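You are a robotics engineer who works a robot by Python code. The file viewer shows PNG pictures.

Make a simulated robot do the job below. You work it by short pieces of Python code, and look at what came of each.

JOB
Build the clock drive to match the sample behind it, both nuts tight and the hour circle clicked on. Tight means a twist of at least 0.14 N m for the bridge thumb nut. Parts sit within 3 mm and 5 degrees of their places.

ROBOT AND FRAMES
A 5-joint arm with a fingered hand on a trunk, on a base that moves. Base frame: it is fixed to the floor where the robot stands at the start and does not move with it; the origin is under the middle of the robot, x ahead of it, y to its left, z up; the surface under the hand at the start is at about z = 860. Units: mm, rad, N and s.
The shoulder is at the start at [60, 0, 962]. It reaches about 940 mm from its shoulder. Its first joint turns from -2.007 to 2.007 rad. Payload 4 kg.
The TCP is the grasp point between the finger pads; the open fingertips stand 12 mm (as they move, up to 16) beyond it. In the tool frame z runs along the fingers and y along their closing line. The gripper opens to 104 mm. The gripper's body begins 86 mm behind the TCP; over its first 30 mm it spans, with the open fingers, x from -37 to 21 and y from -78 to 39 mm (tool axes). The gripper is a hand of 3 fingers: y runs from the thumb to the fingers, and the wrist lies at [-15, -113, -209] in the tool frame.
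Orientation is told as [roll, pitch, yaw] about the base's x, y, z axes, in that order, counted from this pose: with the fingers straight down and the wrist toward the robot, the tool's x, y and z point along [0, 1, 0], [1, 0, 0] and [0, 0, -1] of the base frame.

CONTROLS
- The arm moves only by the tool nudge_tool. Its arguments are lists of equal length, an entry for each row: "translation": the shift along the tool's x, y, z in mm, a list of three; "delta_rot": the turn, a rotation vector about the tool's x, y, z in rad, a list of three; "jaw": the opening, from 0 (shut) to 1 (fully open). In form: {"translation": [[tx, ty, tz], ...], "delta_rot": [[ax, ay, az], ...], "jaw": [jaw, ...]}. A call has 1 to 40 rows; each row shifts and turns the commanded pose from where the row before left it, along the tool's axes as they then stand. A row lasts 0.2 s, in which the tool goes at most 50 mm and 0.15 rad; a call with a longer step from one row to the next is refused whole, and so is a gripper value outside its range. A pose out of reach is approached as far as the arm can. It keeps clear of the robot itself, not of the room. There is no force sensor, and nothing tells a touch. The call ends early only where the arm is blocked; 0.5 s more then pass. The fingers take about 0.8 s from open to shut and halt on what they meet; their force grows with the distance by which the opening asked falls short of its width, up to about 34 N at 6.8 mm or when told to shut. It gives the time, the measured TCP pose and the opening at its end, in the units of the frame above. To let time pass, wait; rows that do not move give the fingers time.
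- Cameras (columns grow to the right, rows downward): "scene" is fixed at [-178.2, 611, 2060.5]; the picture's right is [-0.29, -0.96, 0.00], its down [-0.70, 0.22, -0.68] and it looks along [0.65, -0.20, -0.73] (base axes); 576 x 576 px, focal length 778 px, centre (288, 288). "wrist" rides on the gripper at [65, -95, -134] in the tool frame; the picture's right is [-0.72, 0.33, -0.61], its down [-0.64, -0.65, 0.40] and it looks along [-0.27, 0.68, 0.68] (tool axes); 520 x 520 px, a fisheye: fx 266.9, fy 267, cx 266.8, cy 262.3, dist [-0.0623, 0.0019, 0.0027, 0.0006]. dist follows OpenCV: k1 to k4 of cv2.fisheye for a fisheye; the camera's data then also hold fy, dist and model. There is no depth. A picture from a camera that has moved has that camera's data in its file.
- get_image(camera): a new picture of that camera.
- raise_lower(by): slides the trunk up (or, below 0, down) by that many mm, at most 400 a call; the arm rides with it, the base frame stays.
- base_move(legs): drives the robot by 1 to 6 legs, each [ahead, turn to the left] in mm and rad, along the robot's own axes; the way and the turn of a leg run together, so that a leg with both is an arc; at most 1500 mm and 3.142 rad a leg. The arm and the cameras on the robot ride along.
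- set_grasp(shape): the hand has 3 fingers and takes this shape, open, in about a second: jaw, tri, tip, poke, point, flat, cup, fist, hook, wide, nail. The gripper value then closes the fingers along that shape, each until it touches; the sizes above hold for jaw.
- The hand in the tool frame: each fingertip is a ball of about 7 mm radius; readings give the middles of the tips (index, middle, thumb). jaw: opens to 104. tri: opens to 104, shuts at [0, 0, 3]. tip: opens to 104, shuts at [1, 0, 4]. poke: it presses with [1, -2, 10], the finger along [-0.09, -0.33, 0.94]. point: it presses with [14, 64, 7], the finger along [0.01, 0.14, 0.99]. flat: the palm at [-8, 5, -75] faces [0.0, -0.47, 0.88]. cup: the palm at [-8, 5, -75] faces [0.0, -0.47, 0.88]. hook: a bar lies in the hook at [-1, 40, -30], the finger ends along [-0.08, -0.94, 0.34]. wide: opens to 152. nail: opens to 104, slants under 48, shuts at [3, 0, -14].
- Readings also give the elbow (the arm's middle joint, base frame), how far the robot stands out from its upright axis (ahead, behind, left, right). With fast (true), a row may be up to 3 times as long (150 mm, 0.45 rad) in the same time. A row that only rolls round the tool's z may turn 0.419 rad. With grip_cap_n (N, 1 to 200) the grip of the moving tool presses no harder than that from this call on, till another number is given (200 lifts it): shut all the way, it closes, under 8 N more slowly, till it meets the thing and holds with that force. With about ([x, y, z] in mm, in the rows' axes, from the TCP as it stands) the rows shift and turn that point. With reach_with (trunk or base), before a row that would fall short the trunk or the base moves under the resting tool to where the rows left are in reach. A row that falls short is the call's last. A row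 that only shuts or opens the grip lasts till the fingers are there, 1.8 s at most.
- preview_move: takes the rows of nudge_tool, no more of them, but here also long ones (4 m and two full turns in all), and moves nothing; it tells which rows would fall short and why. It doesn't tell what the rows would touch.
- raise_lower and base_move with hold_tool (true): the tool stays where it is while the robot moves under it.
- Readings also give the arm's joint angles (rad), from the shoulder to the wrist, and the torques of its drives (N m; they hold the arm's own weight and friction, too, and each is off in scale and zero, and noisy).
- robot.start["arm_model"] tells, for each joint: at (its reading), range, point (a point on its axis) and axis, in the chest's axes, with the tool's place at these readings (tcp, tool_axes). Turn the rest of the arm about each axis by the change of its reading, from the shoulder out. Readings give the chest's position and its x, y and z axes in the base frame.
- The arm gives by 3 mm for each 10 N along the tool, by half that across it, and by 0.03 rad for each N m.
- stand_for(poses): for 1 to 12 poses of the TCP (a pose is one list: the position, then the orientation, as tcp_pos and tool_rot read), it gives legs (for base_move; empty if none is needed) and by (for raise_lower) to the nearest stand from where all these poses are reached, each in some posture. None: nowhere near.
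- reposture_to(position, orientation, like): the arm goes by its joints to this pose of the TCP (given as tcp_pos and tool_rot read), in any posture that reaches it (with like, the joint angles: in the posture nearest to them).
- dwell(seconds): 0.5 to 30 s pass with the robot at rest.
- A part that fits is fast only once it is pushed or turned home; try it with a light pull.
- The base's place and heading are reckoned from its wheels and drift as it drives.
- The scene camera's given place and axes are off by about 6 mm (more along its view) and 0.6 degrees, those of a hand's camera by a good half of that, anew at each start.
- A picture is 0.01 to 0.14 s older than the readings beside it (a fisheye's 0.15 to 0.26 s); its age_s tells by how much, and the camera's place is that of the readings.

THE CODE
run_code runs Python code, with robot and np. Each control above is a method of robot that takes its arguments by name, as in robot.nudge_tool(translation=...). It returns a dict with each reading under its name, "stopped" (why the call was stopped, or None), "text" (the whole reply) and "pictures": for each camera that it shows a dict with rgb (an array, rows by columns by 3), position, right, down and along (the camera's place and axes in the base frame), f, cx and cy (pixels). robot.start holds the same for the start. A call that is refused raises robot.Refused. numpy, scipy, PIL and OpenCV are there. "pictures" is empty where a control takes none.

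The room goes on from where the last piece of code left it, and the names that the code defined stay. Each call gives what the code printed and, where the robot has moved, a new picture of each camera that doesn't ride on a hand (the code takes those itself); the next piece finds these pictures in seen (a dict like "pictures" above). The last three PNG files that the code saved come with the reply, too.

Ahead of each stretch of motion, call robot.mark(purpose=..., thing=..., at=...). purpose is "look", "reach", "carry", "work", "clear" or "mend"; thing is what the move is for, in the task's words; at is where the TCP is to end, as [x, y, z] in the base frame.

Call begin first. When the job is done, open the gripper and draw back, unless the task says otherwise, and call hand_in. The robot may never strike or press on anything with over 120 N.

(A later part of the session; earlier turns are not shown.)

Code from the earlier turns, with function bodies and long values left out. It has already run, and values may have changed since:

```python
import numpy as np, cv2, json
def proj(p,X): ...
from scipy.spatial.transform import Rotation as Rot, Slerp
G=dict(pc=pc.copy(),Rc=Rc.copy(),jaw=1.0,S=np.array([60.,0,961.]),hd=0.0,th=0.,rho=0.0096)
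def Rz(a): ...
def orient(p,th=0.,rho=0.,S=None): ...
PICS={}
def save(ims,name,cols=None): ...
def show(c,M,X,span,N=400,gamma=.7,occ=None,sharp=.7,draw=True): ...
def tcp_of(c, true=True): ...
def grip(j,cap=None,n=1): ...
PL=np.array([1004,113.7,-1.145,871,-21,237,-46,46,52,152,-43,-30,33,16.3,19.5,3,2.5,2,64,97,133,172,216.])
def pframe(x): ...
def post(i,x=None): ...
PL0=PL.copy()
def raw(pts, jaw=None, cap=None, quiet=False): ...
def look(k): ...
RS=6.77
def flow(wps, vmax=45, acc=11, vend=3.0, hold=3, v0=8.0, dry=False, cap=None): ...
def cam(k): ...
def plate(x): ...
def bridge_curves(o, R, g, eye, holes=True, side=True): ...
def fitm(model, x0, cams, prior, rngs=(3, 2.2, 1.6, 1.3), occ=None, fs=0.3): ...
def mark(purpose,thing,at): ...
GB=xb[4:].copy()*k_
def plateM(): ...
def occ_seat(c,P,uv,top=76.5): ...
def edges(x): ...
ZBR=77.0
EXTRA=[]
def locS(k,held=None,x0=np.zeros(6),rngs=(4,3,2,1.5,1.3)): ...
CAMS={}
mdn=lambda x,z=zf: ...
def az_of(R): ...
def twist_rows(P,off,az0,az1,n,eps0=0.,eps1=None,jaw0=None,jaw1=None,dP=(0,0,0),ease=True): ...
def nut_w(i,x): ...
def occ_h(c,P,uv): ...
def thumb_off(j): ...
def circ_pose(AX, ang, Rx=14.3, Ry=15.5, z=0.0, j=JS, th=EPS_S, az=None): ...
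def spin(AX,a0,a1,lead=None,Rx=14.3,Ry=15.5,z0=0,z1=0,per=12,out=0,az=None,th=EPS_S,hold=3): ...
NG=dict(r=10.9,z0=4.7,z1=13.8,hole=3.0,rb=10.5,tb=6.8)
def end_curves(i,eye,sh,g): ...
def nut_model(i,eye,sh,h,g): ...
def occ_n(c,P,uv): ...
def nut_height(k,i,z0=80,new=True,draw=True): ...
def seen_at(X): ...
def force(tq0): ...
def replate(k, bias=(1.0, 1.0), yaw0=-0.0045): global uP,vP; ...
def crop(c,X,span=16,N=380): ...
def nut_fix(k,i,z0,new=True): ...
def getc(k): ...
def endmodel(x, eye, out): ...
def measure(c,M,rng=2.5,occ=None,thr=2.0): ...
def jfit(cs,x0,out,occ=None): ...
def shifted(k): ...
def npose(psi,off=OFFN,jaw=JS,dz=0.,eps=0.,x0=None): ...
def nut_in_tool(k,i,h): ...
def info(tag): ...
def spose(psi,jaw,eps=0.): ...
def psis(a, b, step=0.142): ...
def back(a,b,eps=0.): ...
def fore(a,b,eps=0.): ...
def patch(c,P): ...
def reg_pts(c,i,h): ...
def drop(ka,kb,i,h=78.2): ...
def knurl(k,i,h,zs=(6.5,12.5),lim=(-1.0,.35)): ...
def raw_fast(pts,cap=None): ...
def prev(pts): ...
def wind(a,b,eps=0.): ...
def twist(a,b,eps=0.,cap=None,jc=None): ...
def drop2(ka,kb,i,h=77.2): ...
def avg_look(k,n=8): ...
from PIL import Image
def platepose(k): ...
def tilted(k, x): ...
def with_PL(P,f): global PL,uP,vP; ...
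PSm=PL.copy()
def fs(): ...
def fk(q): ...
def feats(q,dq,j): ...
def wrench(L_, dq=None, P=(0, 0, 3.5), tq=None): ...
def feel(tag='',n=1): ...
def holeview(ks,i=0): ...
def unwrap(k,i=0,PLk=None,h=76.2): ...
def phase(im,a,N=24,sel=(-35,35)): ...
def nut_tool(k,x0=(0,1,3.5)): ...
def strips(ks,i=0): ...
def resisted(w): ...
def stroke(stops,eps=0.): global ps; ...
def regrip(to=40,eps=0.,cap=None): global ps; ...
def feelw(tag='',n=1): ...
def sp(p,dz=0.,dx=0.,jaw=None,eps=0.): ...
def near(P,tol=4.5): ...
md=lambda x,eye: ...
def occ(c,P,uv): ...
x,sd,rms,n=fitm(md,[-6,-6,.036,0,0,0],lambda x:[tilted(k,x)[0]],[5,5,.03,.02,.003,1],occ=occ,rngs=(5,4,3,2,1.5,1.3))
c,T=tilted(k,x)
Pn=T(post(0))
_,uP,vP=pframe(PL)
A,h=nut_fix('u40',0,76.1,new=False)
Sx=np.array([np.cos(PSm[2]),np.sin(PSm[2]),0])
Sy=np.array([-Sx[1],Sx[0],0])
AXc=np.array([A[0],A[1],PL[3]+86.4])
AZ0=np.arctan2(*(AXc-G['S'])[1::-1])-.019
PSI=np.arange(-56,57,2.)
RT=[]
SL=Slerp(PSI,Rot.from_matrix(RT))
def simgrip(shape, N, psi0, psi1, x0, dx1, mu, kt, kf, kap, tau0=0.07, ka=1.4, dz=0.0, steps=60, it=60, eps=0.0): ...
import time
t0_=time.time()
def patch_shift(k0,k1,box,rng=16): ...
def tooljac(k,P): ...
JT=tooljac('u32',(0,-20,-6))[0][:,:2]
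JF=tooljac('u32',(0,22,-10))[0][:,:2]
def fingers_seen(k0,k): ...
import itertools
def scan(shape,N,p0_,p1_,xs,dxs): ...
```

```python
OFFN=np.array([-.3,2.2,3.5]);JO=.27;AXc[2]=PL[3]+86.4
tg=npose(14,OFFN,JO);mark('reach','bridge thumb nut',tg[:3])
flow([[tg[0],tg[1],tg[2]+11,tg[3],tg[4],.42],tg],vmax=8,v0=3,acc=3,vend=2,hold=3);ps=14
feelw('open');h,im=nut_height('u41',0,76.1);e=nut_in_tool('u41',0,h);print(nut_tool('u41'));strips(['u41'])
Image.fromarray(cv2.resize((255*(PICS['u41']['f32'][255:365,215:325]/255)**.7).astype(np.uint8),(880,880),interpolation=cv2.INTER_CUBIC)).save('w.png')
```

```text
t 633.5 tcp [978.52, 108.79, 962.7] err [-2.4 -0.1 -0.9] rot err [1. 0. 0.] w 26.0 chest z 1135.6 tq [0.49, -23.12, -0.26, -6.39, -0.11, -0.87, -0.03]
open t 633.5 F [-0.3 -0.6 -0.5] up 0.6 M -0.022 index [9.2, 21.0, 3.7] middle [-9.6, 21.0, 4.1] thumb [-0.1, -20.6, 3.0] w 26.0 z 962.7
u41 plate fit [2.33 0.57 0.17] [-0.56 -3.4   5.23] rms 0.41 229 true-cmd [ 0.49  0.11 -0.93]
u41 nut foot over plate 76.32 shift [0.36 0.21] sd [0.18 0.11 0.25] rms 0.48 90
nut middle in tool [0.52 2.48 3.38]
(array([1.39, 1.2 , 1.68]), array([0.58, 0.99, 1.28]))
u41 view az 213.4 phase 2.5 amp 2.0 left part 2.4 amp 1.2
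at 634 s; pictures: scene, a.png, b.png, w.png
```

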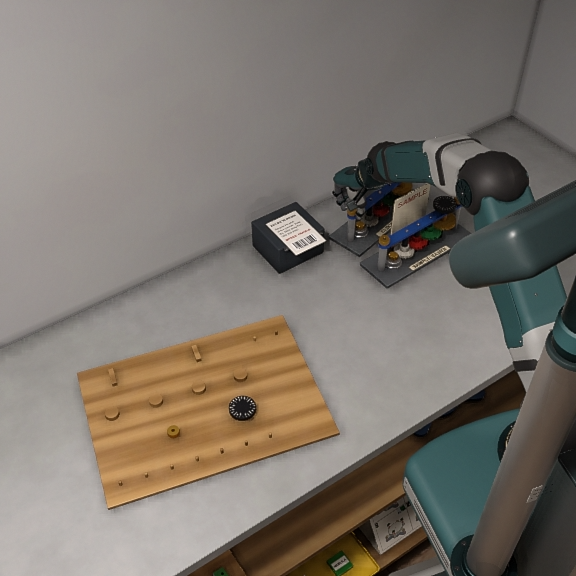

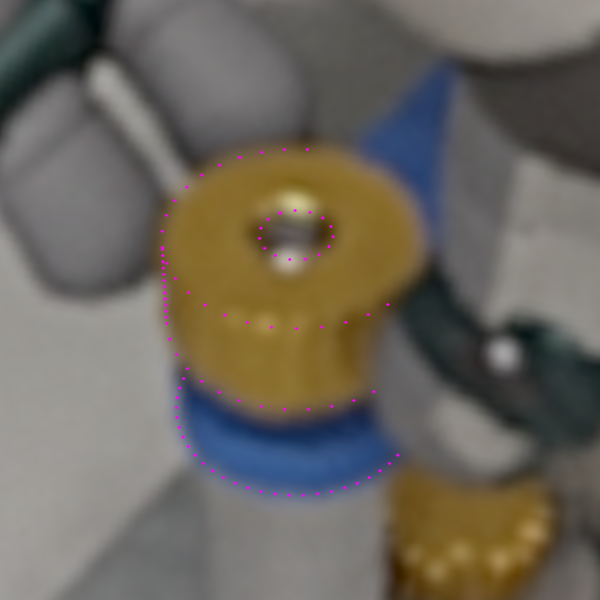

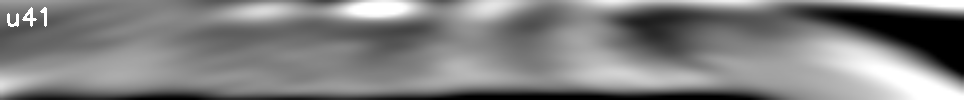

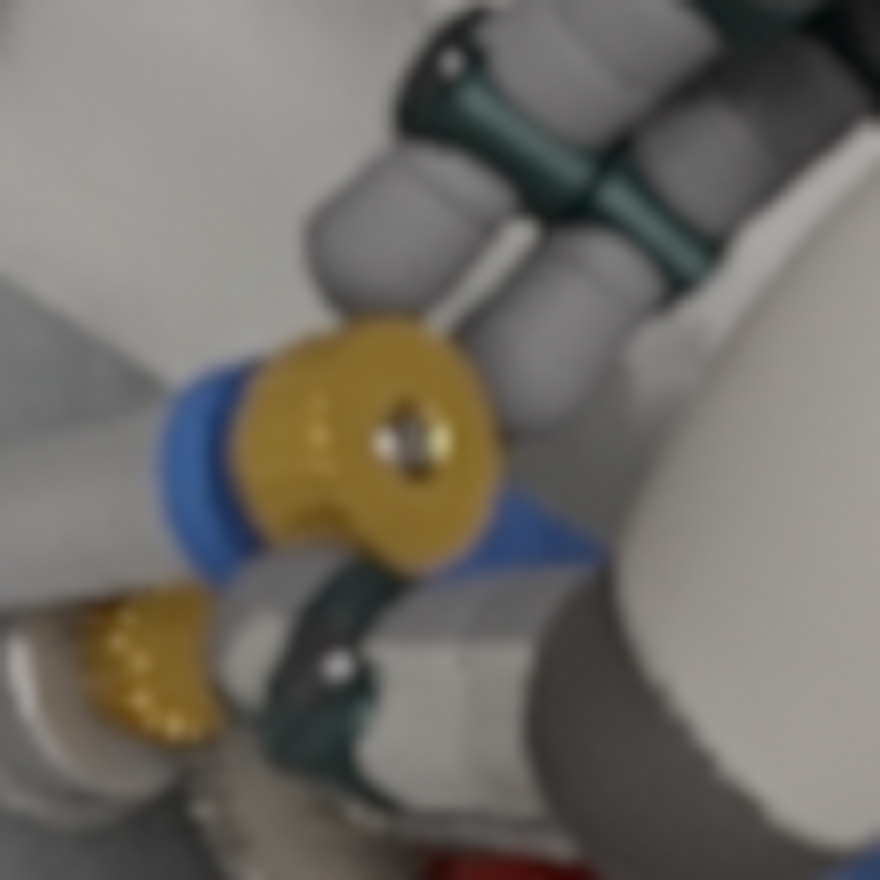

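```python
def state(k,tag,n=2):
    w=feelw(tag,n);look(k)
    c=cam(k);CAMS[k]=c
    a,sa=patch_shift(KREF,k,(250,324,272,346));b,sb=patch_shift(KREF,k,(262,266,284,286),9);m_,sm=patch_shift(KREF,k,(286,280,306,300),9);nn,sn=patch_shift(KREF,k,(260,308,274,322),9)
    print('   seen: thumb',np.linalg.solve(JT,a).round(1),'index',np.linalg.solve(JF,b).round(1),'middle',np.linalg.solve(JF,m_).round(1),'hole px',nn,'| M mean %.3f'%(w[3]-.007*w[0]))
    return w
def crops(ks): Image.fromarray(np.hstack([cv2.resize((255*(PICS[k]['f32'][255:365,220:320]/255)**.7).astype(np.uint8),(500,550),interpolation=cv2.INTER_CUBIC) for k in ks])).save('w.png')
mark('work','bridge thumb nut',npose(-10)[:3]);JC=.10;DX=.8
raw([sp(14,0,DX,.2)],quiet=True,cap=200);grip(JC,cap=200);raw([G['pc']],quiet=True);KREF='u42';look(KREF);state('u42','grip')
raw([sp(p,0,DX) for p in (10.5,7,7)],quiet=True);ps=7;state('u43','psi 7');crops(['u41','u42','u43'])
```

```text
grip t 634.9 w 15.4 [[8.6, 13.8, 2.3], [-11.6, 13.6, 3.2], [0.2, -13.2, 2.5]]
grip t 635.6 F [ 1.1 -1.1 -0. ] up -0.1 M -0.083 index [7.8, 13.6, 2.9] middle [-8.9, 14.4, 3.7] thumb [1.0, -14.6, 2.1] w 15.0 z 962.2
grip t 636.0 F [ 0.9 -1.8 -1.1] up 0.9 M -0.026 index [9.2, 13.7, 3.8] middle [-8.9, 14.4, 3.7] thumb [1.0, -14.6, 2.1] w 15.3 z 962.2
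   seen: thumb [-0. -0.] index [-0. -0.] middle [-0. -0.] hole px [0. 0.] | M mean -0.061
psi 7 t 636.7 F [ 0.7 -2.7 -1. ] up 0.9 M 0.081 index [10.3, 12.5, 3.1] middle [-9.6, 14.6, 3.3] thumb [0.1, -12.5, 1.8] w 15.2 z 962.1
psi 7 t 637.0 F [ 1.2 -1.9 -0.4] up 0.3 M -0.029 index [10.3, 12.5, 3.1] middle [-7.9, 15.6, 2.5] thumb [0.1, -12.5, 1.8] w 15.1 z 962.0
   seen: thumb [-1.3  0.3] index [ 1.2 -0.8] middle [0.1 0.9] hole px [0.25 0.  ] | M mean 0.019
at 637 s; pictures: scene, w.png
```

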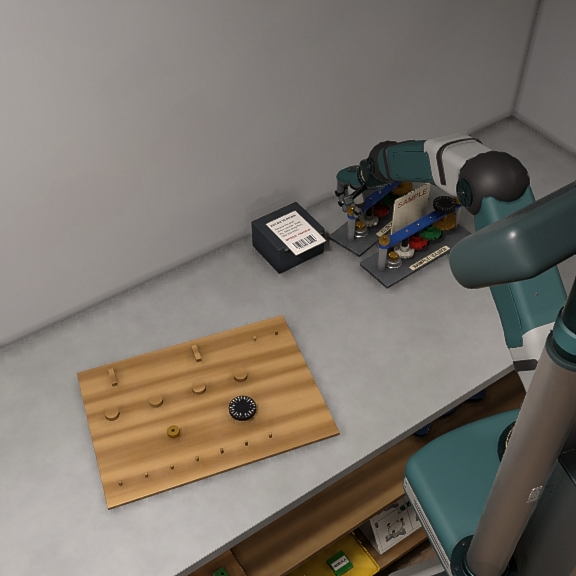

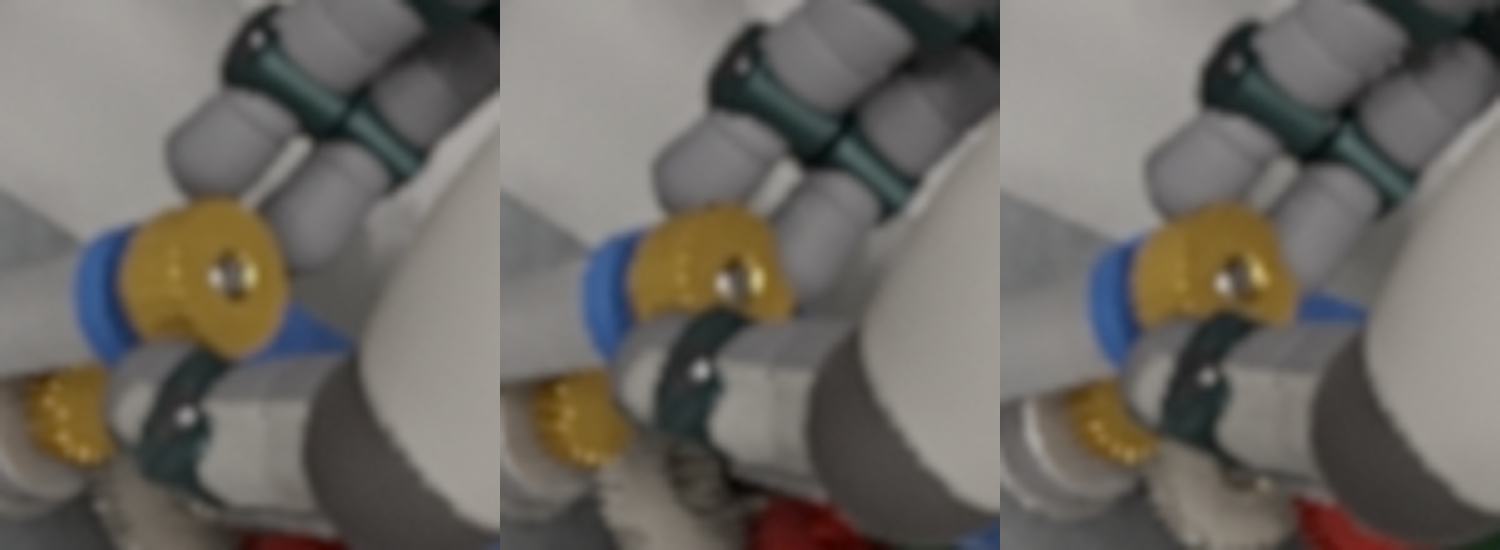

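```python
raw([sp(p,0,DX) for p in (3.5,0,0)],quiet=True);ps=0;w=state('u44','psi 0',3);crops(['u42','u43','u44'])
```

```text
psi 0 t 638.1 F [ 2.  -1.8  0.7] up -0.7 M 0.100 index [9.3, 13.2, 3.4] middle [-9.5, 15.7, 3.7] thumb [-0.9, -13.6, 1.9] w 15.8 z 961.6
psi 0 t 638.4 F [ 1.5 -2.3  0.1] up -0.1 M 0.129 index [9.3, 13.2, 3.4] middle [-11.1, 13.6, 2.8] thumb [-0.9, -13.6, 1.9] w 15.4 z 961.7
psi 0 t 638.7 F [ 1.5 -2.2  0.2] up -0.2 M 0.152 index [7.7, 13.5, 2.8] middle [-11.1, 13.6, 2.8] thumb [-0.9, -13.6, 1.9] w 15.6 z 961.6
   seen: thumb [-1.7  0.4] index [-0.2 -1. ] middle [-2.1  0.9] hole px [1. 1.] | M mean 0.116
at 639 s; pictures: scene, w.png
```

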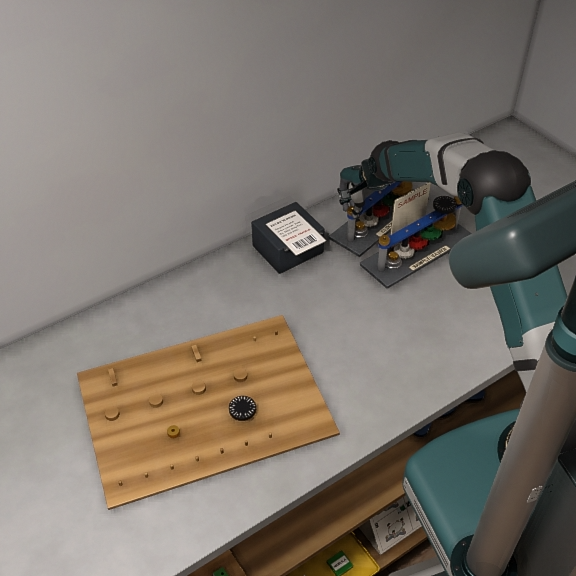

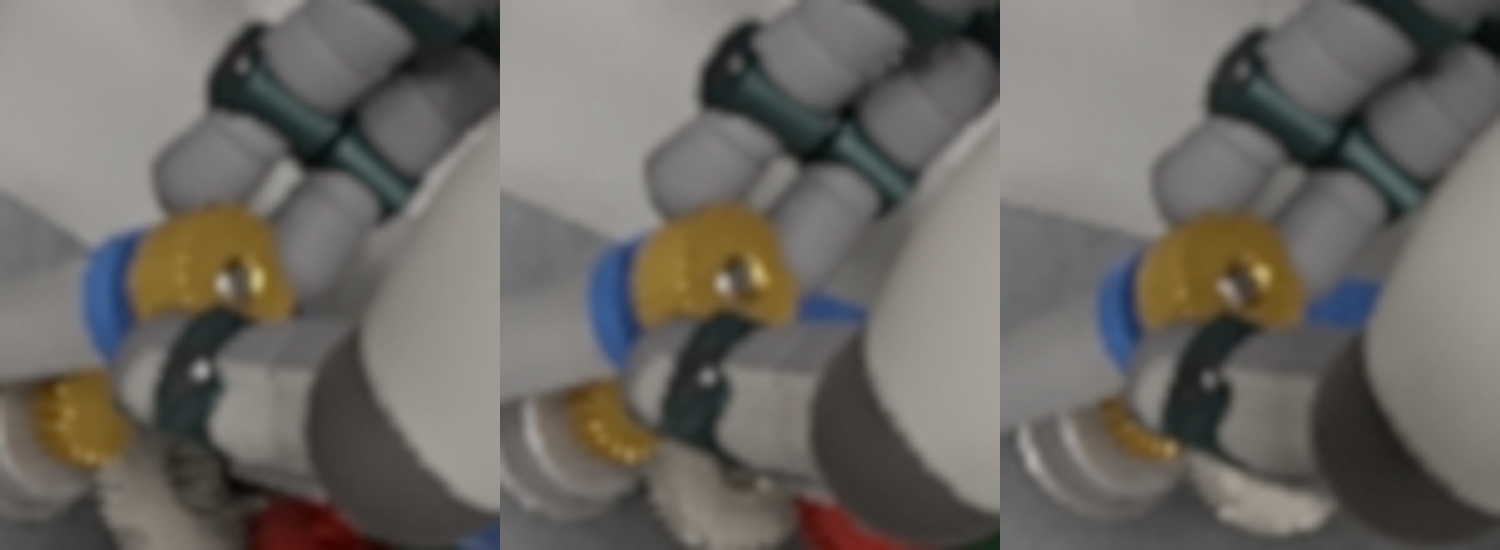

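```python
raw([sp(p,0,DX) for p in (-3.5,-7,-7)],quiet=True);ps=-7;w=state('u45','psi -7',4);crops(['u43','u44','u45'])
```

```text
psi -7 t 639.6 F [1.1 0.5 0.7] up -0.6 M 0.100 index [8.0, 13.9, 3.2] middle [-11.1, 13.6, 2.8] thumb [-0.9, -13.6, 1.9] w 15.6 z 961.8
psi -7 t 639.9 F [1.5 0.8 1.1] up -1.0 M 0.121 index [8.0, 13.9, 3.2] middle [-11.1, 13.6, 2.8] thumb [-0.9, -13.6, 1.9] w 15.6 z 961.7
psi -7 t 640.2 F [1.7 0.7 0.5] up -0.3 M 0.120 index [8.0, 13.9, 3.2] middle [-11.1, 13.6, 2.8] thumb [-0.9, -13.6, 1.9] w 15.6 z 961.7
psi -7 t 640.5 F [1.8 0.4 0. ] up 0.1 M 0.140 index [8.0, 13.9, 3.2] middle [-11.1, 13.6, 2.8] thumb [-0.9, -13.6, 1.9] w 15.6 z 961.7
   seen: thumb [-1.3 -0.1] index [-0.9 -0.4] middle [-2.  1.] hole px [0.5  1.25] | M mean 0.110
at 641 s; pictures: scene, w.png
```

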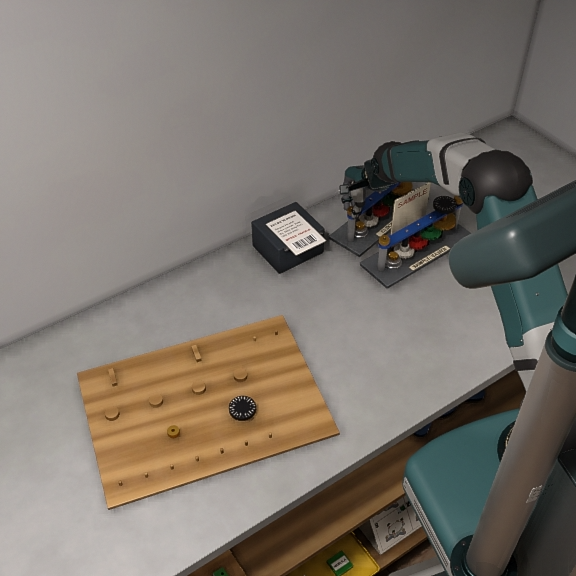

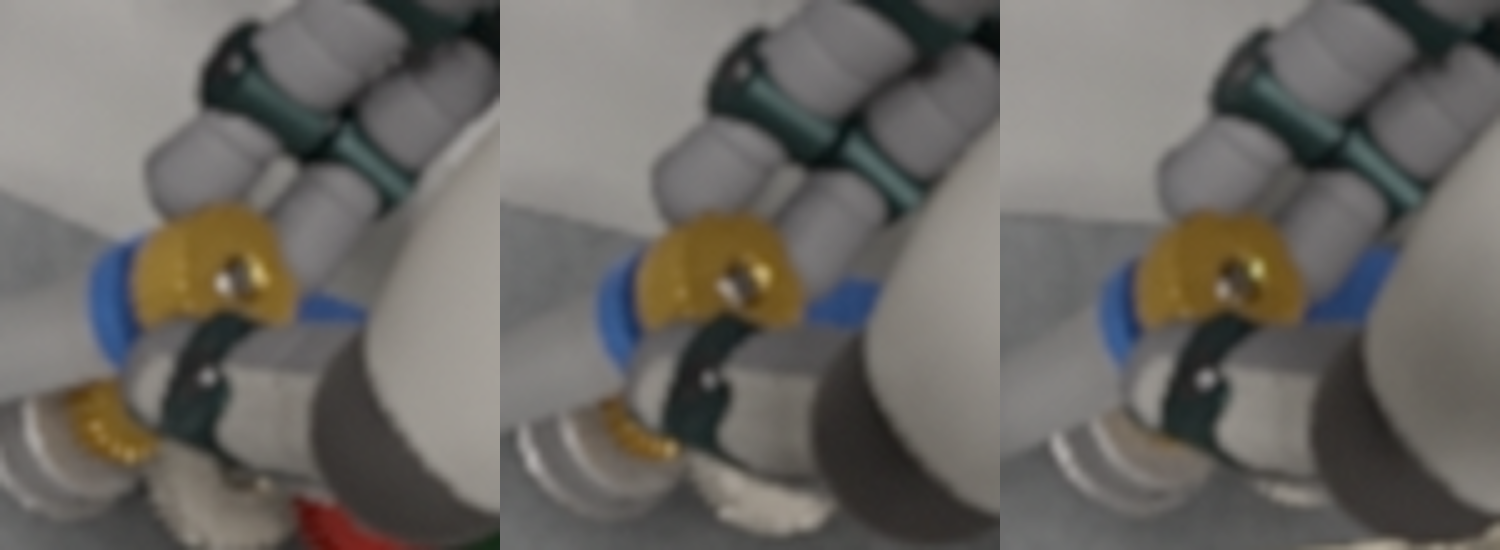

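```python
for k in ['u42','u43','u44','u45']: locS(k);nut_in_tool(k,0,76.2)
def unwrap2(k,i=0,h=76.2):
    c=CAMS[k];x,sd,rms,n=fitm(lambda x,eye:nut_model(i,eye,x[:2],x[2],NG),[0,0,h],[c],[1,1,.3],occ=occ_n,rngs=(3,2,1.5,1.3))
    P=post(i)+[x[0],x[1],x[2]];return c,P
ims=[]
for k in ['u41','u42','u43','u44','u45']:
    c,P=unwrap2(k);a=PL[2]+np.radians(np.linspace(150,250,201));z=np.linspace(14.8,4.2,40);A,Z=np.meshgrid(a,z)
    X=P+np.c_[10.7*np.cos(A.ravel()),10.7*np.sin(A.ravel()),Z.ravel()];im=patch(c,X).reshape(40,201,3);g=im.sum(2);g=g-cv2.GaussianBlur(g,(0,0),8)
    r=cv2.resize(np.clip(128+g*5,0,255).astype(np.uint8),(1005,130));cv2.putText(r,k,(5,25),0,.8,255,2);ims.append(r)
Image.fromarray(np.vstack(ims)).save('b.png')
```

```text
u42 plate fit [1.58 1.27 0.16] [-0.55 -0.8   3.66] rms 0.45 241 true-cmd [-0.11  0.65 -0.87]
nut middle in tool [-0.68  3.38  4.36]
u43 plate fit [2.72 1.02 1.05] [-0.82 -0.31  2.3 ] rms 0.40 209 true-cmd [-0.82  0.8  -0.99]
nut middle in tool [-1.21  3.31  4.06]
u44 plate fit [ 1.26  1.25 -1.34] [-4.24  0.15 -0.62] rms 0.36 149 true-cmd [-0.01  1.65 -1.71]
nut middle in tool [-1.96  2.61  3.39]
u45 plate fit [ 1.13  1.09 -0.86] [-0.45 -0.02  3.73] rms 0.30 115 true-cmd [-0.09  1.55 -1.37]
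nut middle in tool [-1.81  2.68  3.21]
at 641 s; pictures: b.png
```

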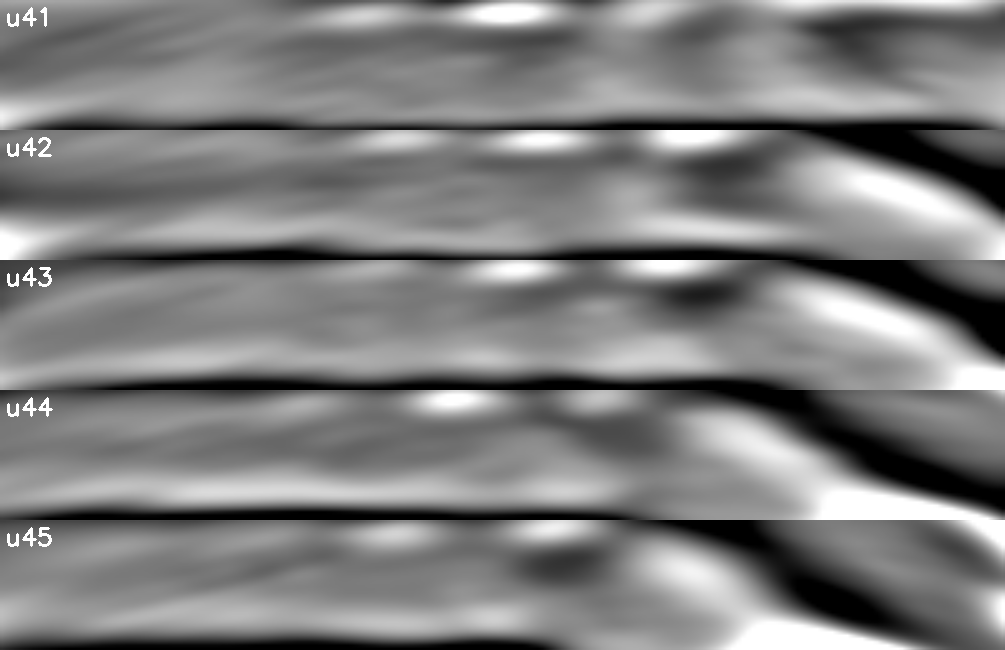

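```python
raw([sp(p,0,DX) for p in (-10.5,-14,-17,-17)],quiet=True);ps=-17;w=state('u46','psi -17',4);crops(['u44','u45','u46'])
```

```text
psi -17 t 641.8 F [-0.  -2.   1.9] up -1.9 M 0.046 index [10.1, 12.0, 3.7] middle [-9.5, 12.3, 1.9] thumb [-1.6, -12.6, 2.1] w 12.9 z 962.0
psi -17 t 642.5 F [ 0.6 -3.7  0.4] up -0.2 M 0.057 index [9.1, 9.5, 3.0] middle [-8.5, 11.2, 2.6] thumb [0.0, -11.0, 2.1] w 12.1 z 963.5
psi -17 t 643.2 F [ 0.2 -2.   1.1] up -1.0 M 0.029 index [9.1, 11.8, 4.1] middle [-8.5, 11.2, 2.6] thumb [-0.7, -11.6, 1.6] w 12.1 z 963.6
psi -17 t 643.9 F [ 0.4 -2.4  0.6] up -0.5 M -0.016 index [7.9, 11.9, 3.0] middle [-8.5, 11.2, 2.6] thumb [-0.7, -11.6, 1.6] w 12.0 z 963.6
   seen: thumb [-0.7  1.6] index [ 0.1 -3.2] middle [-1.1 -1.5] hole px [ 5.5  -3.25] | M mean 0.027
at 644 s; pictures: scene, w.png
```

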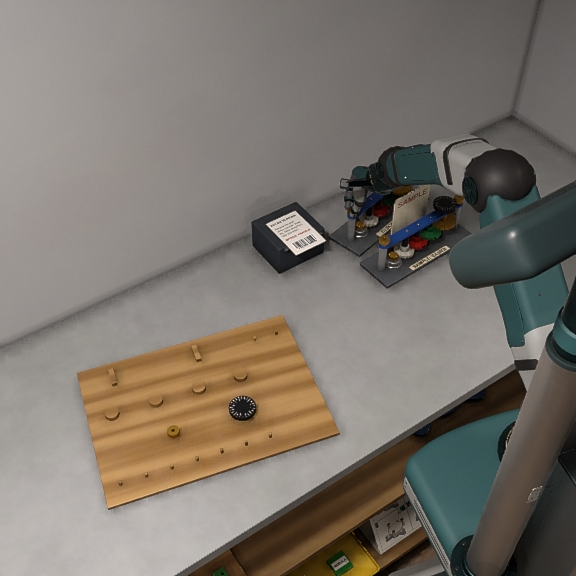

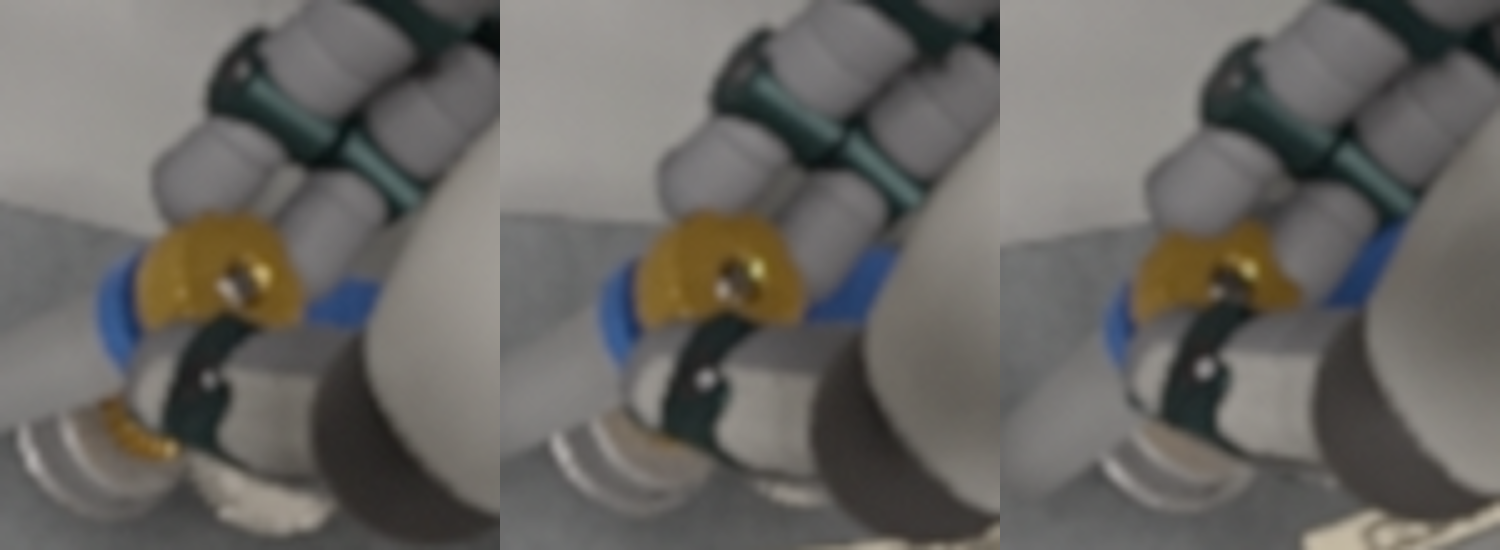

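```python
locS('u46');nut_in_tool('u46',0,76.2)
wind(-17,16);ps=16;raw([G['pc']],quiet=True);feelw('open');h,im=nut_height('u47',0,76.1);e=nut_in_tool('u47',0,h);strips(['u41','u47']);crops(['u41','u46','u47'])
```

```text
u46 plate fit [1.62 1.68 0.33] [-1.11 -0.3   1.22] rms 0.31 73 true-cmd [ 0.27  1.73 -0.06]
nut middle in tool [-2.36  2.27  4.3 ]
open t 645.6 F [0.1 0.3 0.2] up -0.2 M 0.003 index [8.9, 20.9, 3.7] middle [-8.1, 21.1, 3.9] thumb [0.1, -22.5, 2.9] w 28.3 z 961.6
u47 plate fit [0.83 0.82 0.5 ] [ 0.63 -2.12  1.98] rms 0.39 241 true-cmd [ 0.33  0.43 -0.5 ]
u47 nut foot over plate 76.44 shift [0.48 0.23] sd [0.17 0.11 0.22] rms 0.48 91
nut middle in tool [0.2  2.68 3.69]
u41 view az 213.4 phase 2.5 amp 2.0 left part 2.4 amp 1.2
u47 view az 214.7 phase 7.4 amp 0.9 left part 10.4 amp 0.4
at 646 s; pictures: scene, a.png, b.png, w.png
```

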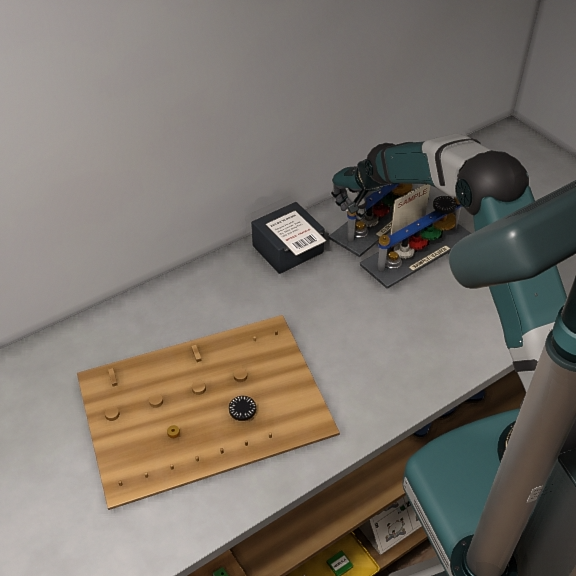

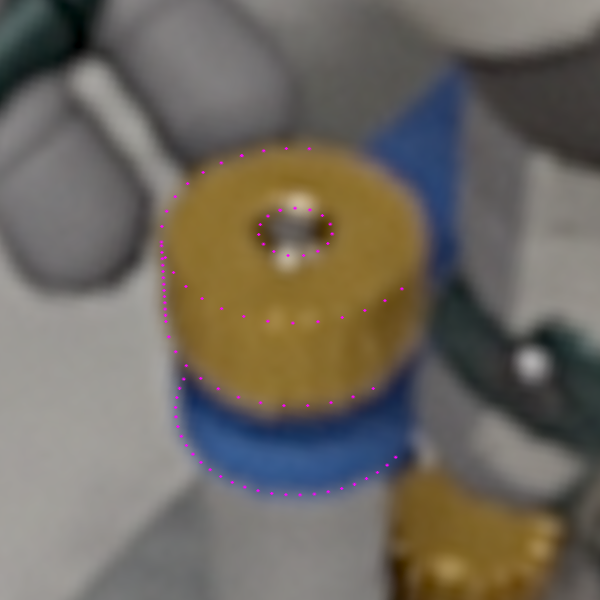

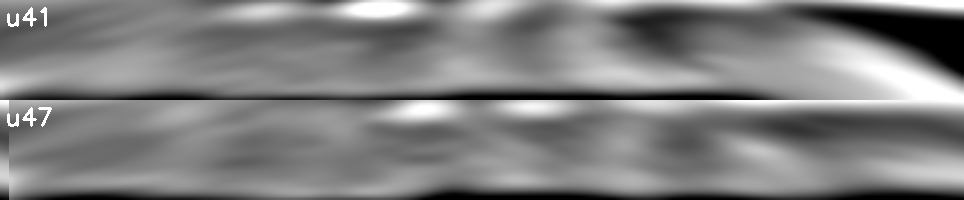

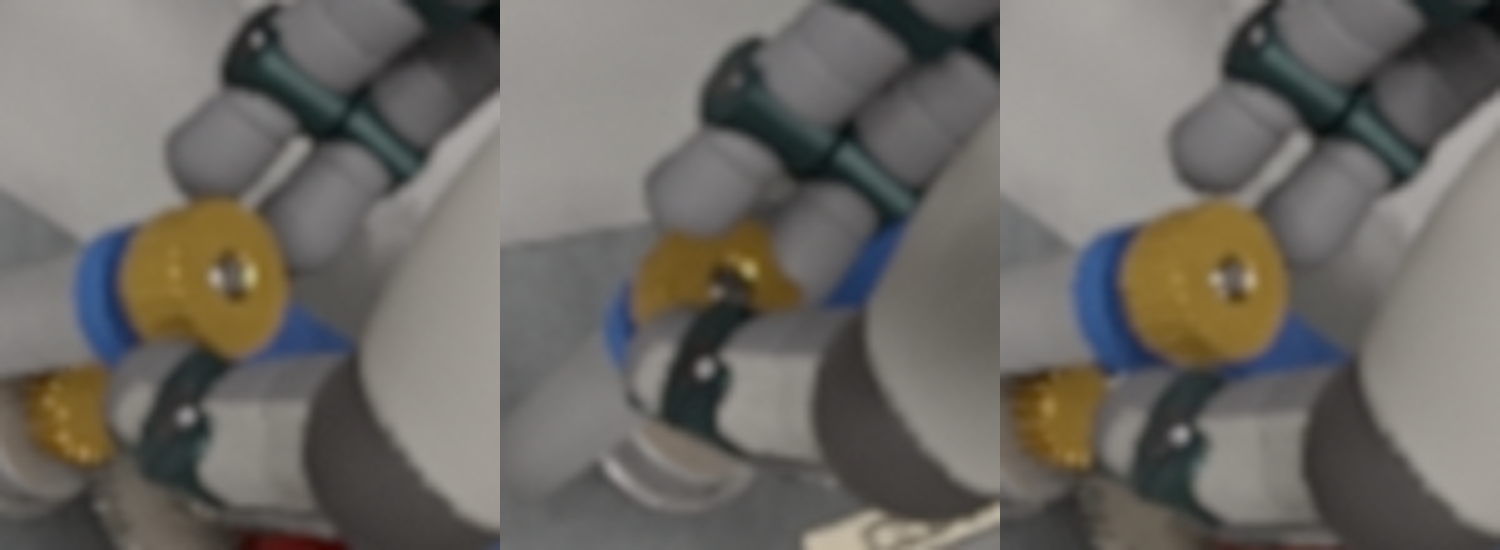

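```python
mark('work','bridge thumb nut',npose(-8)[:3]);DZ=-1.
raw([sp(16,DZ,DX,.2)],quiet=True);grip(JC);feelw('grip')
raw([sp(p,DZ,DX) for p in (12,6,0,-5,-5)],quiet=True);ps=-5;w=state('u48','psi -5',3);locS('u48');nut_in_tool('u48',0,76.2)
def glints(ks,i=0,a0=150,a1=250):
    ims=[]
    for k in ks:
        c,P=unwrap2(k,i);a=PL[2]+np.radians(np.linspace(a0,a1,201));z=np.linspace(14.8,4.2,40);A,Z=np.meshgrid(a,z)
        X=P+np.c_[10.7*np.cos(A.ravel()),10.7*np.sin(A.ravel()),Z.ravel()];im=patch(c,X).reshape(40,201,3);g=im.sum(2);g=g-cv2.GaussianBlur(g,(0,0),8)
        r=cv2.resize(np.clip(128+g*5,0,255).astype(np.uint8),(1005,130));cv2.putText(r,k,(5,25),0,.8,255,2);ims.append(r)
    Image.fromarray(np.vstack(ims)).save('b.png')
glints(['u41','u45','u47','u48']);crops(['u45','u47','u48'])
```

```text
grip t 647.0 w 16.9 [[8.9, 14.3, 3.2], [-8.9, 13.8, 2.2], [0.3, -13.7, 2.2]]
grip t 647.0 F [-0.8 -3.6 -0.6] up 0.8 M -0.031 index [8.9, 14.3, 3.2] middle [-8.9, 13.8, 2.2] thumb [0.3, -13.7, 2.2] w 16.9 z 960.7
psi -5 t 648.4 F [-1.1 -2.8  0.8] up -0.9 M 0.108 index [8.9, 14.3, 3.2] middle [-9.1, 15.1, 3.2] thumb [-2.8, -13.1, 0.1] w 15.7 z 960.8
psi -5 t 648.8 F [-2.1 -3.   0.6] up -0.7 M 0.109 index [8.9, 14.3, 3.2] middle [-9.1, 15.1, 3.2] thumb [-1.5, -13.0, 1.9] w 15.6 z 960.8
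psi -5 t 649.1 F [-2.7 -3.1  0.2] up -0.4 M 0.121 index [8.9, 14.3, 3.2] middle [-8.6, 13.6, 3.4] thumb [-1.5, -13.0, 1.9] w 15.6 z 960.8
   seen: thumb [-2.5  0.4] index [ 0.7 -0.1] middle [-0.1  1. ] hole px [1.5  1.25] | M mean 0.126
u48 plate fit [3.48 1.37 0.43] [-0.54  0.39  4.78] rms 0.34 113 true-cmd [-0.41  0.73 -1.18]
nut middle in tool [-0.92  2.88  2.46]
at 649 s; pictures: scene, b.png, w.png
```

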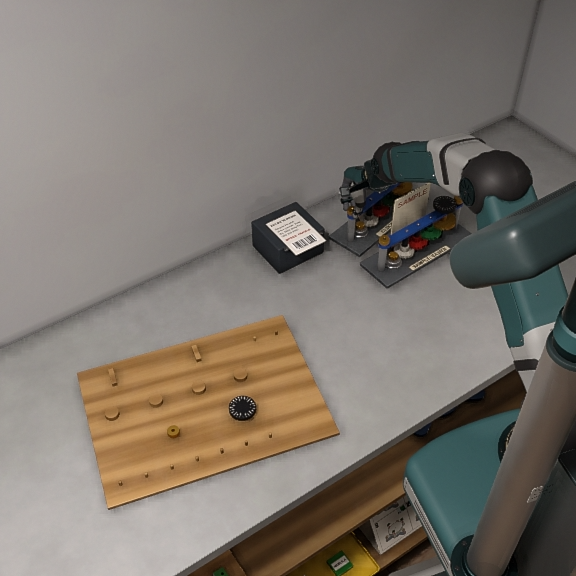

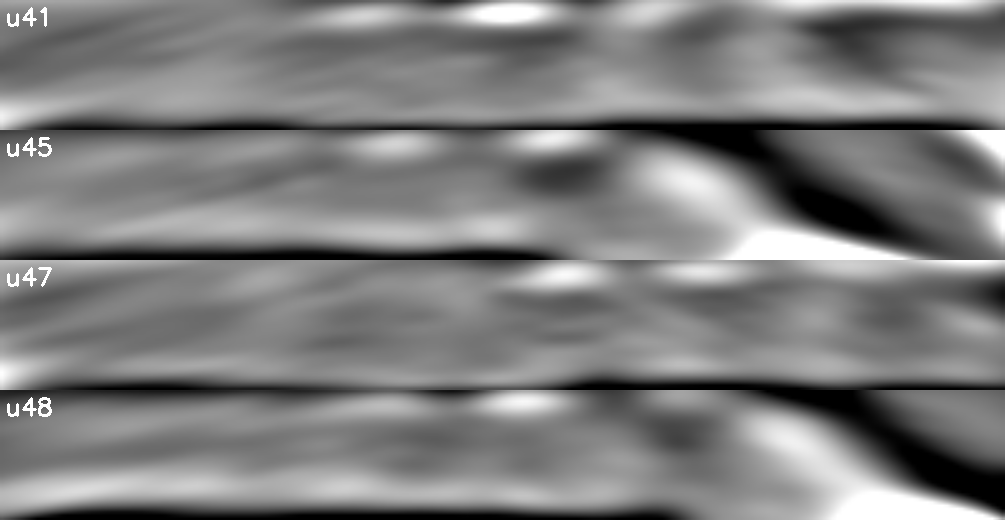

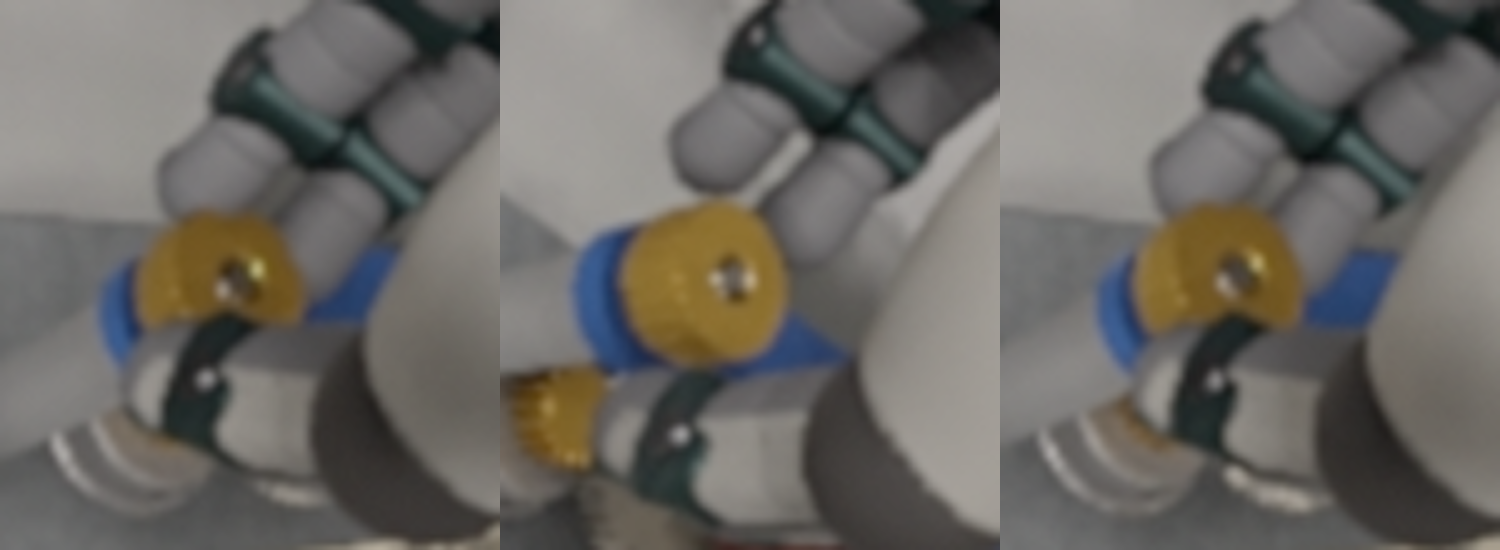

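```python
raw([sp(p,DZ,DX) for p in (-8.5,-12,-12)],quiet=True);ps=-12;w=state('u49','psi -12',3);locS('u49');nut_in_tool('u49',0,76.2)
glints(['u45','u47','u48','u49']);crops(['u45','u48','u49'])
```

```text
psi -12 t 650.2 F [4.9 7.  1.8] up -1.0 M 0.056 index [7.3, 7.7, 2.0] middle [-9.5, 8.1, 2.2] thumb [11.9, 4.0, -3.2] w 8.6 z 960.6
psi -12 t 650.9 F [ 7.6  6.1 -0.9] up 2.0 M -0.002 index [8.1, 9.7, 3.4] middle [-8.9, 9.4, 3.5] thumb [8.7, 0.7, -1.7] w 6.4 z 963.6
psi -12 t 651.6 F [ 8.8  7.4 -1. ] up 2.4 M -0.063 index [8.1, 11.9, 4.1] middle [-9.2, 11.7, 2.8] thumb [9.4, -1.0, -1.3] w 10.3 z 964.2
   seen: thumb [5.3 8.6] index [ 0.3 -4.6] middle [ 2.1 -4.5] hole px [4.75 9.  ] | M mean -0.053
u49 plate fit [-0.75 -0.19  0.03] [-21.13  -1.8   -3.13] rms 0.39 76 true-cmd [-0.13  0.68  0.75]
nut middle in tool [-1.62  2.56  4.44]
at 652 s; pictures: scene, b.png, w.png
```

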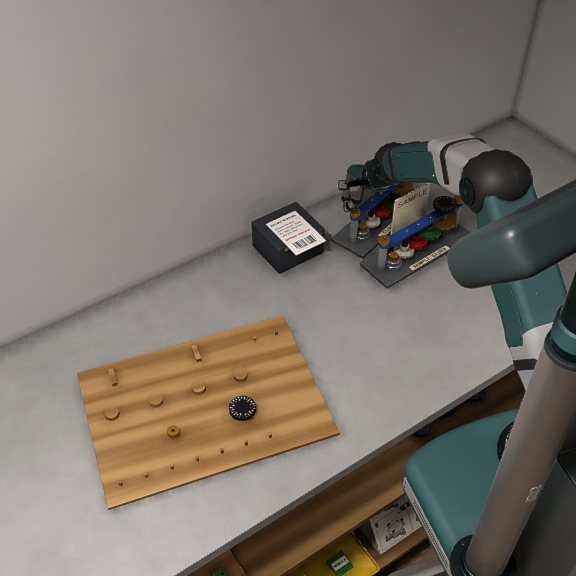

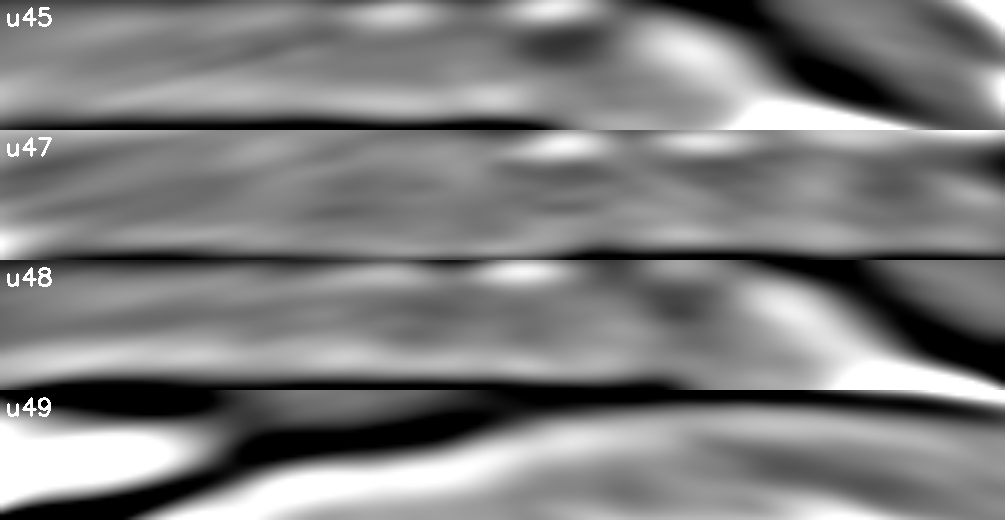

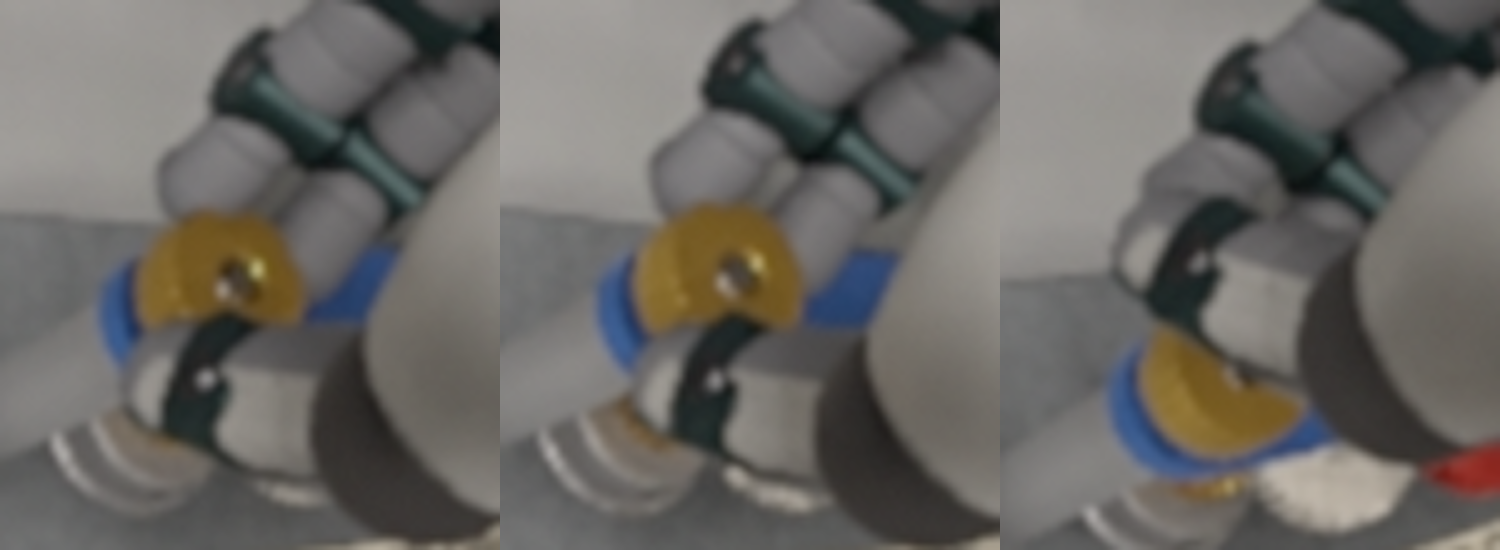

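```python
k='u49';M=plate(PL)+EXTRA
md=lambda x,eye:M+bridge_curves(post(0)+[0,0,ZBR]-uP*.4,Rz(PL[2]),GB,eye)
def occ(c,P,uv): return occ_seat(c,P,uv,ZBR)|((uv[:,0]>375)&(uv[:,1]>195)&(uv[:,1]<330+(uv[:,0]-375)*1.1))|((uv[:,0]>243)&(uv[:,0]<375)&(uv[:,1]<345)&(uv[:,1]<315+(uv[:,0]-250)*.7))
res=[]
for x0_ in ([-5,-5,.03,0,0,0],[-8,-8,.05,0,0,0],[0,0,0,.1,0,0],[-3,-3,.02,.06,0,0]):
    x,sd,rms,n=fitm(md,x0_,lambda x:[tilted(k,x)[0]],[5,5,.03,.1,.003,1],occ=occ,rngs=(7,5,4,3,2,1.5,1.3));print(x[[0,1,5]],np.degrees(x[2:5]),rms,n);res.append((rms/n,x))
x=min(res,key=lambda r:r[0])[1];c,T=tilted(k,x);Pn=T(post(0)+[0,0,85.3]);print('nut now',Pn,'moved',Pn-post(0)-[0,0,85.3],'in tool',G['Rc'].T@(Pn-G['pc']-[.5,1.,-1]))
save([show(c,md(x,c['position'])+nut_model(0,c['position'],[0,0],76.1,NG),post(0)+uP*40+[0,0,40],260,1000,occ=occ)],'a.png');print(RS)
```

```text
[-6.44 -7.6  -0.15] [ 1.87 -1.5   1.36] 0.3888449728681859 117
[-6.47 -7.58 -0.07] [ 1.88 -1.53  1.38] 0.3928515372068103 116
[-10.36  -0.34   9.76] [ 1.75 -0.03  2.47] 0.46709102200941616 105
[-6.41 -7.59 -0.28] [ 1.86 -1.43  1.33] 0.39149179821891006 116
nut now [979.33 102.54 957.7 ] moved [-4.07 -6.85 -1.41] in tool [-8.76 -1.13  2.74]
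6.77
at 652 s; pictures: a.png
```

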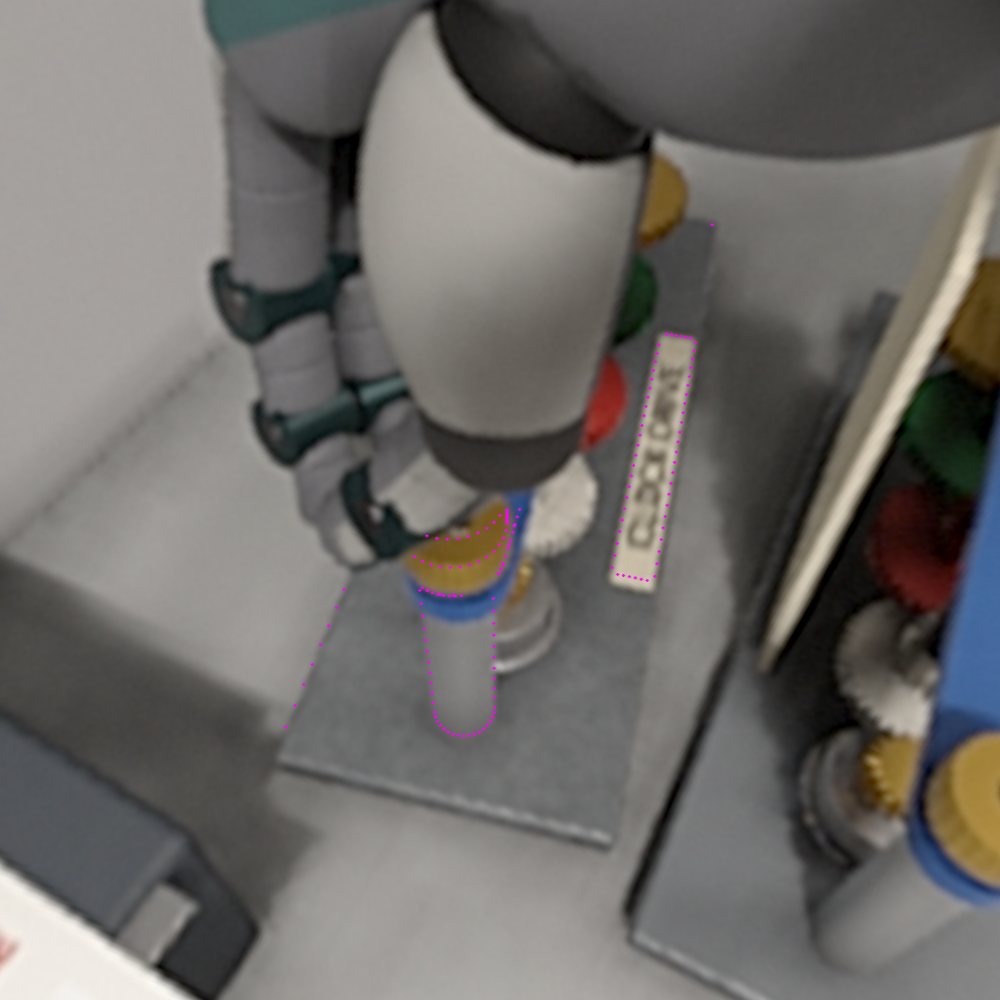

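```python
p0=G['pc'].copy();R_=G['Rc'];ex=np.r_[R_[:2,0],0];ex/=np.linalg.norm(ex);ey=np.r_[R_[:2,1],0];ey/=np.linalg.norm(ey)
AXc=AXc+[-6,-4,0];tg=npose(16,OFFN,JO);hov=[tg[0],tg[1],tg[2]+21,tg[3],tg[4],.5]
mark('mend','bridge thumb nut',hov[:3])
rows=[[*(p0+a*ex+b*ey+[0,0,z]),G['th'],G['rho'],j] for a,b,z,j in ((2,1.5,0,JC),(5,3.5,.5,JC),(8,5,2,JC),(11,6,5,JC),(13,6,10,JC),(13,6,16,.18),(12,5,21,.28))]
l=np.array(rows[-1]);h_=np.array(hov)
for s in (.12,.32,.54,.76,.92,1,1,1): rows.append(list(l+(h_-l)*s))
raw(rows);info('clear')
look('u50');k='u50'
def occ(c,P,uv): return occ_seat(c,P,uv,ZBR)|((uv[:,0]>375)&(uv[:,1]>195)&(uv[:,1]<330+(uv[:,0]-375)*1.1))
res=[]
for x0_ in ([-6,-6,.036,0,0,0],[-9,-9,.05,0,0,0],[-3,-3,.02,0,0,0]):
    x,sd,rms,n=fitm(md,x0_,lambda x:[tilted(k,x)[0]],[5,5,.03,.02,.003,1],occ=occ,rngs=(5,4,3,2,1.5,1.3));print(x[[0,1,5]],np.degrees(x[2:5]),rms,n);res.append((rms/n,x))
x=min(res,key=lambda r:r[0])[1];c,T=tilted(k,x);print(T(post(0)),T(post(5)))
save([show(c,md(x,c['position'])+nut_model(0,c['position'],[0,0],76.1,NG),post(0)+uP*40+[0,0,40],260,1000,occ=occ)],'a.png')
```

```text
t 654.7 tcp [973.34, 106.64, 982.6] err [-1.5  1.8 -2. ] rot err [ 1. -4.  2.] w 51.3 chest z 1135.3 tq [0.69, -22.88, -0.08, -6.57, -0.11, -0.77, 0.0]
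clear tips [[9.2, 32.8, 3.7], [-9.4, 32.8, 3.1], [0.5, -33.5, 2.9]] tq [0.69, -22.88, -0.08, -6.57, -0.11, -0.77, 0.0] err [-1.5  1.8 -2. ]
[-9.81 -9.55  4.26] [ 3.53 -2.1   0.99] 0.48189288954184617 223
[-11.    -8.31   0.67] [ 3.95 -0.01 -0.06] 0.3976094989840873 222
[-11.12  -5.6    2.7 ] [ 2.77 -2.71 -0.2 ] 0.4576040811999953 208
[970.68 103.75 874.48] [1093.68  -73.69  874.69]
at 655 s; pictures: scene, a.png
```

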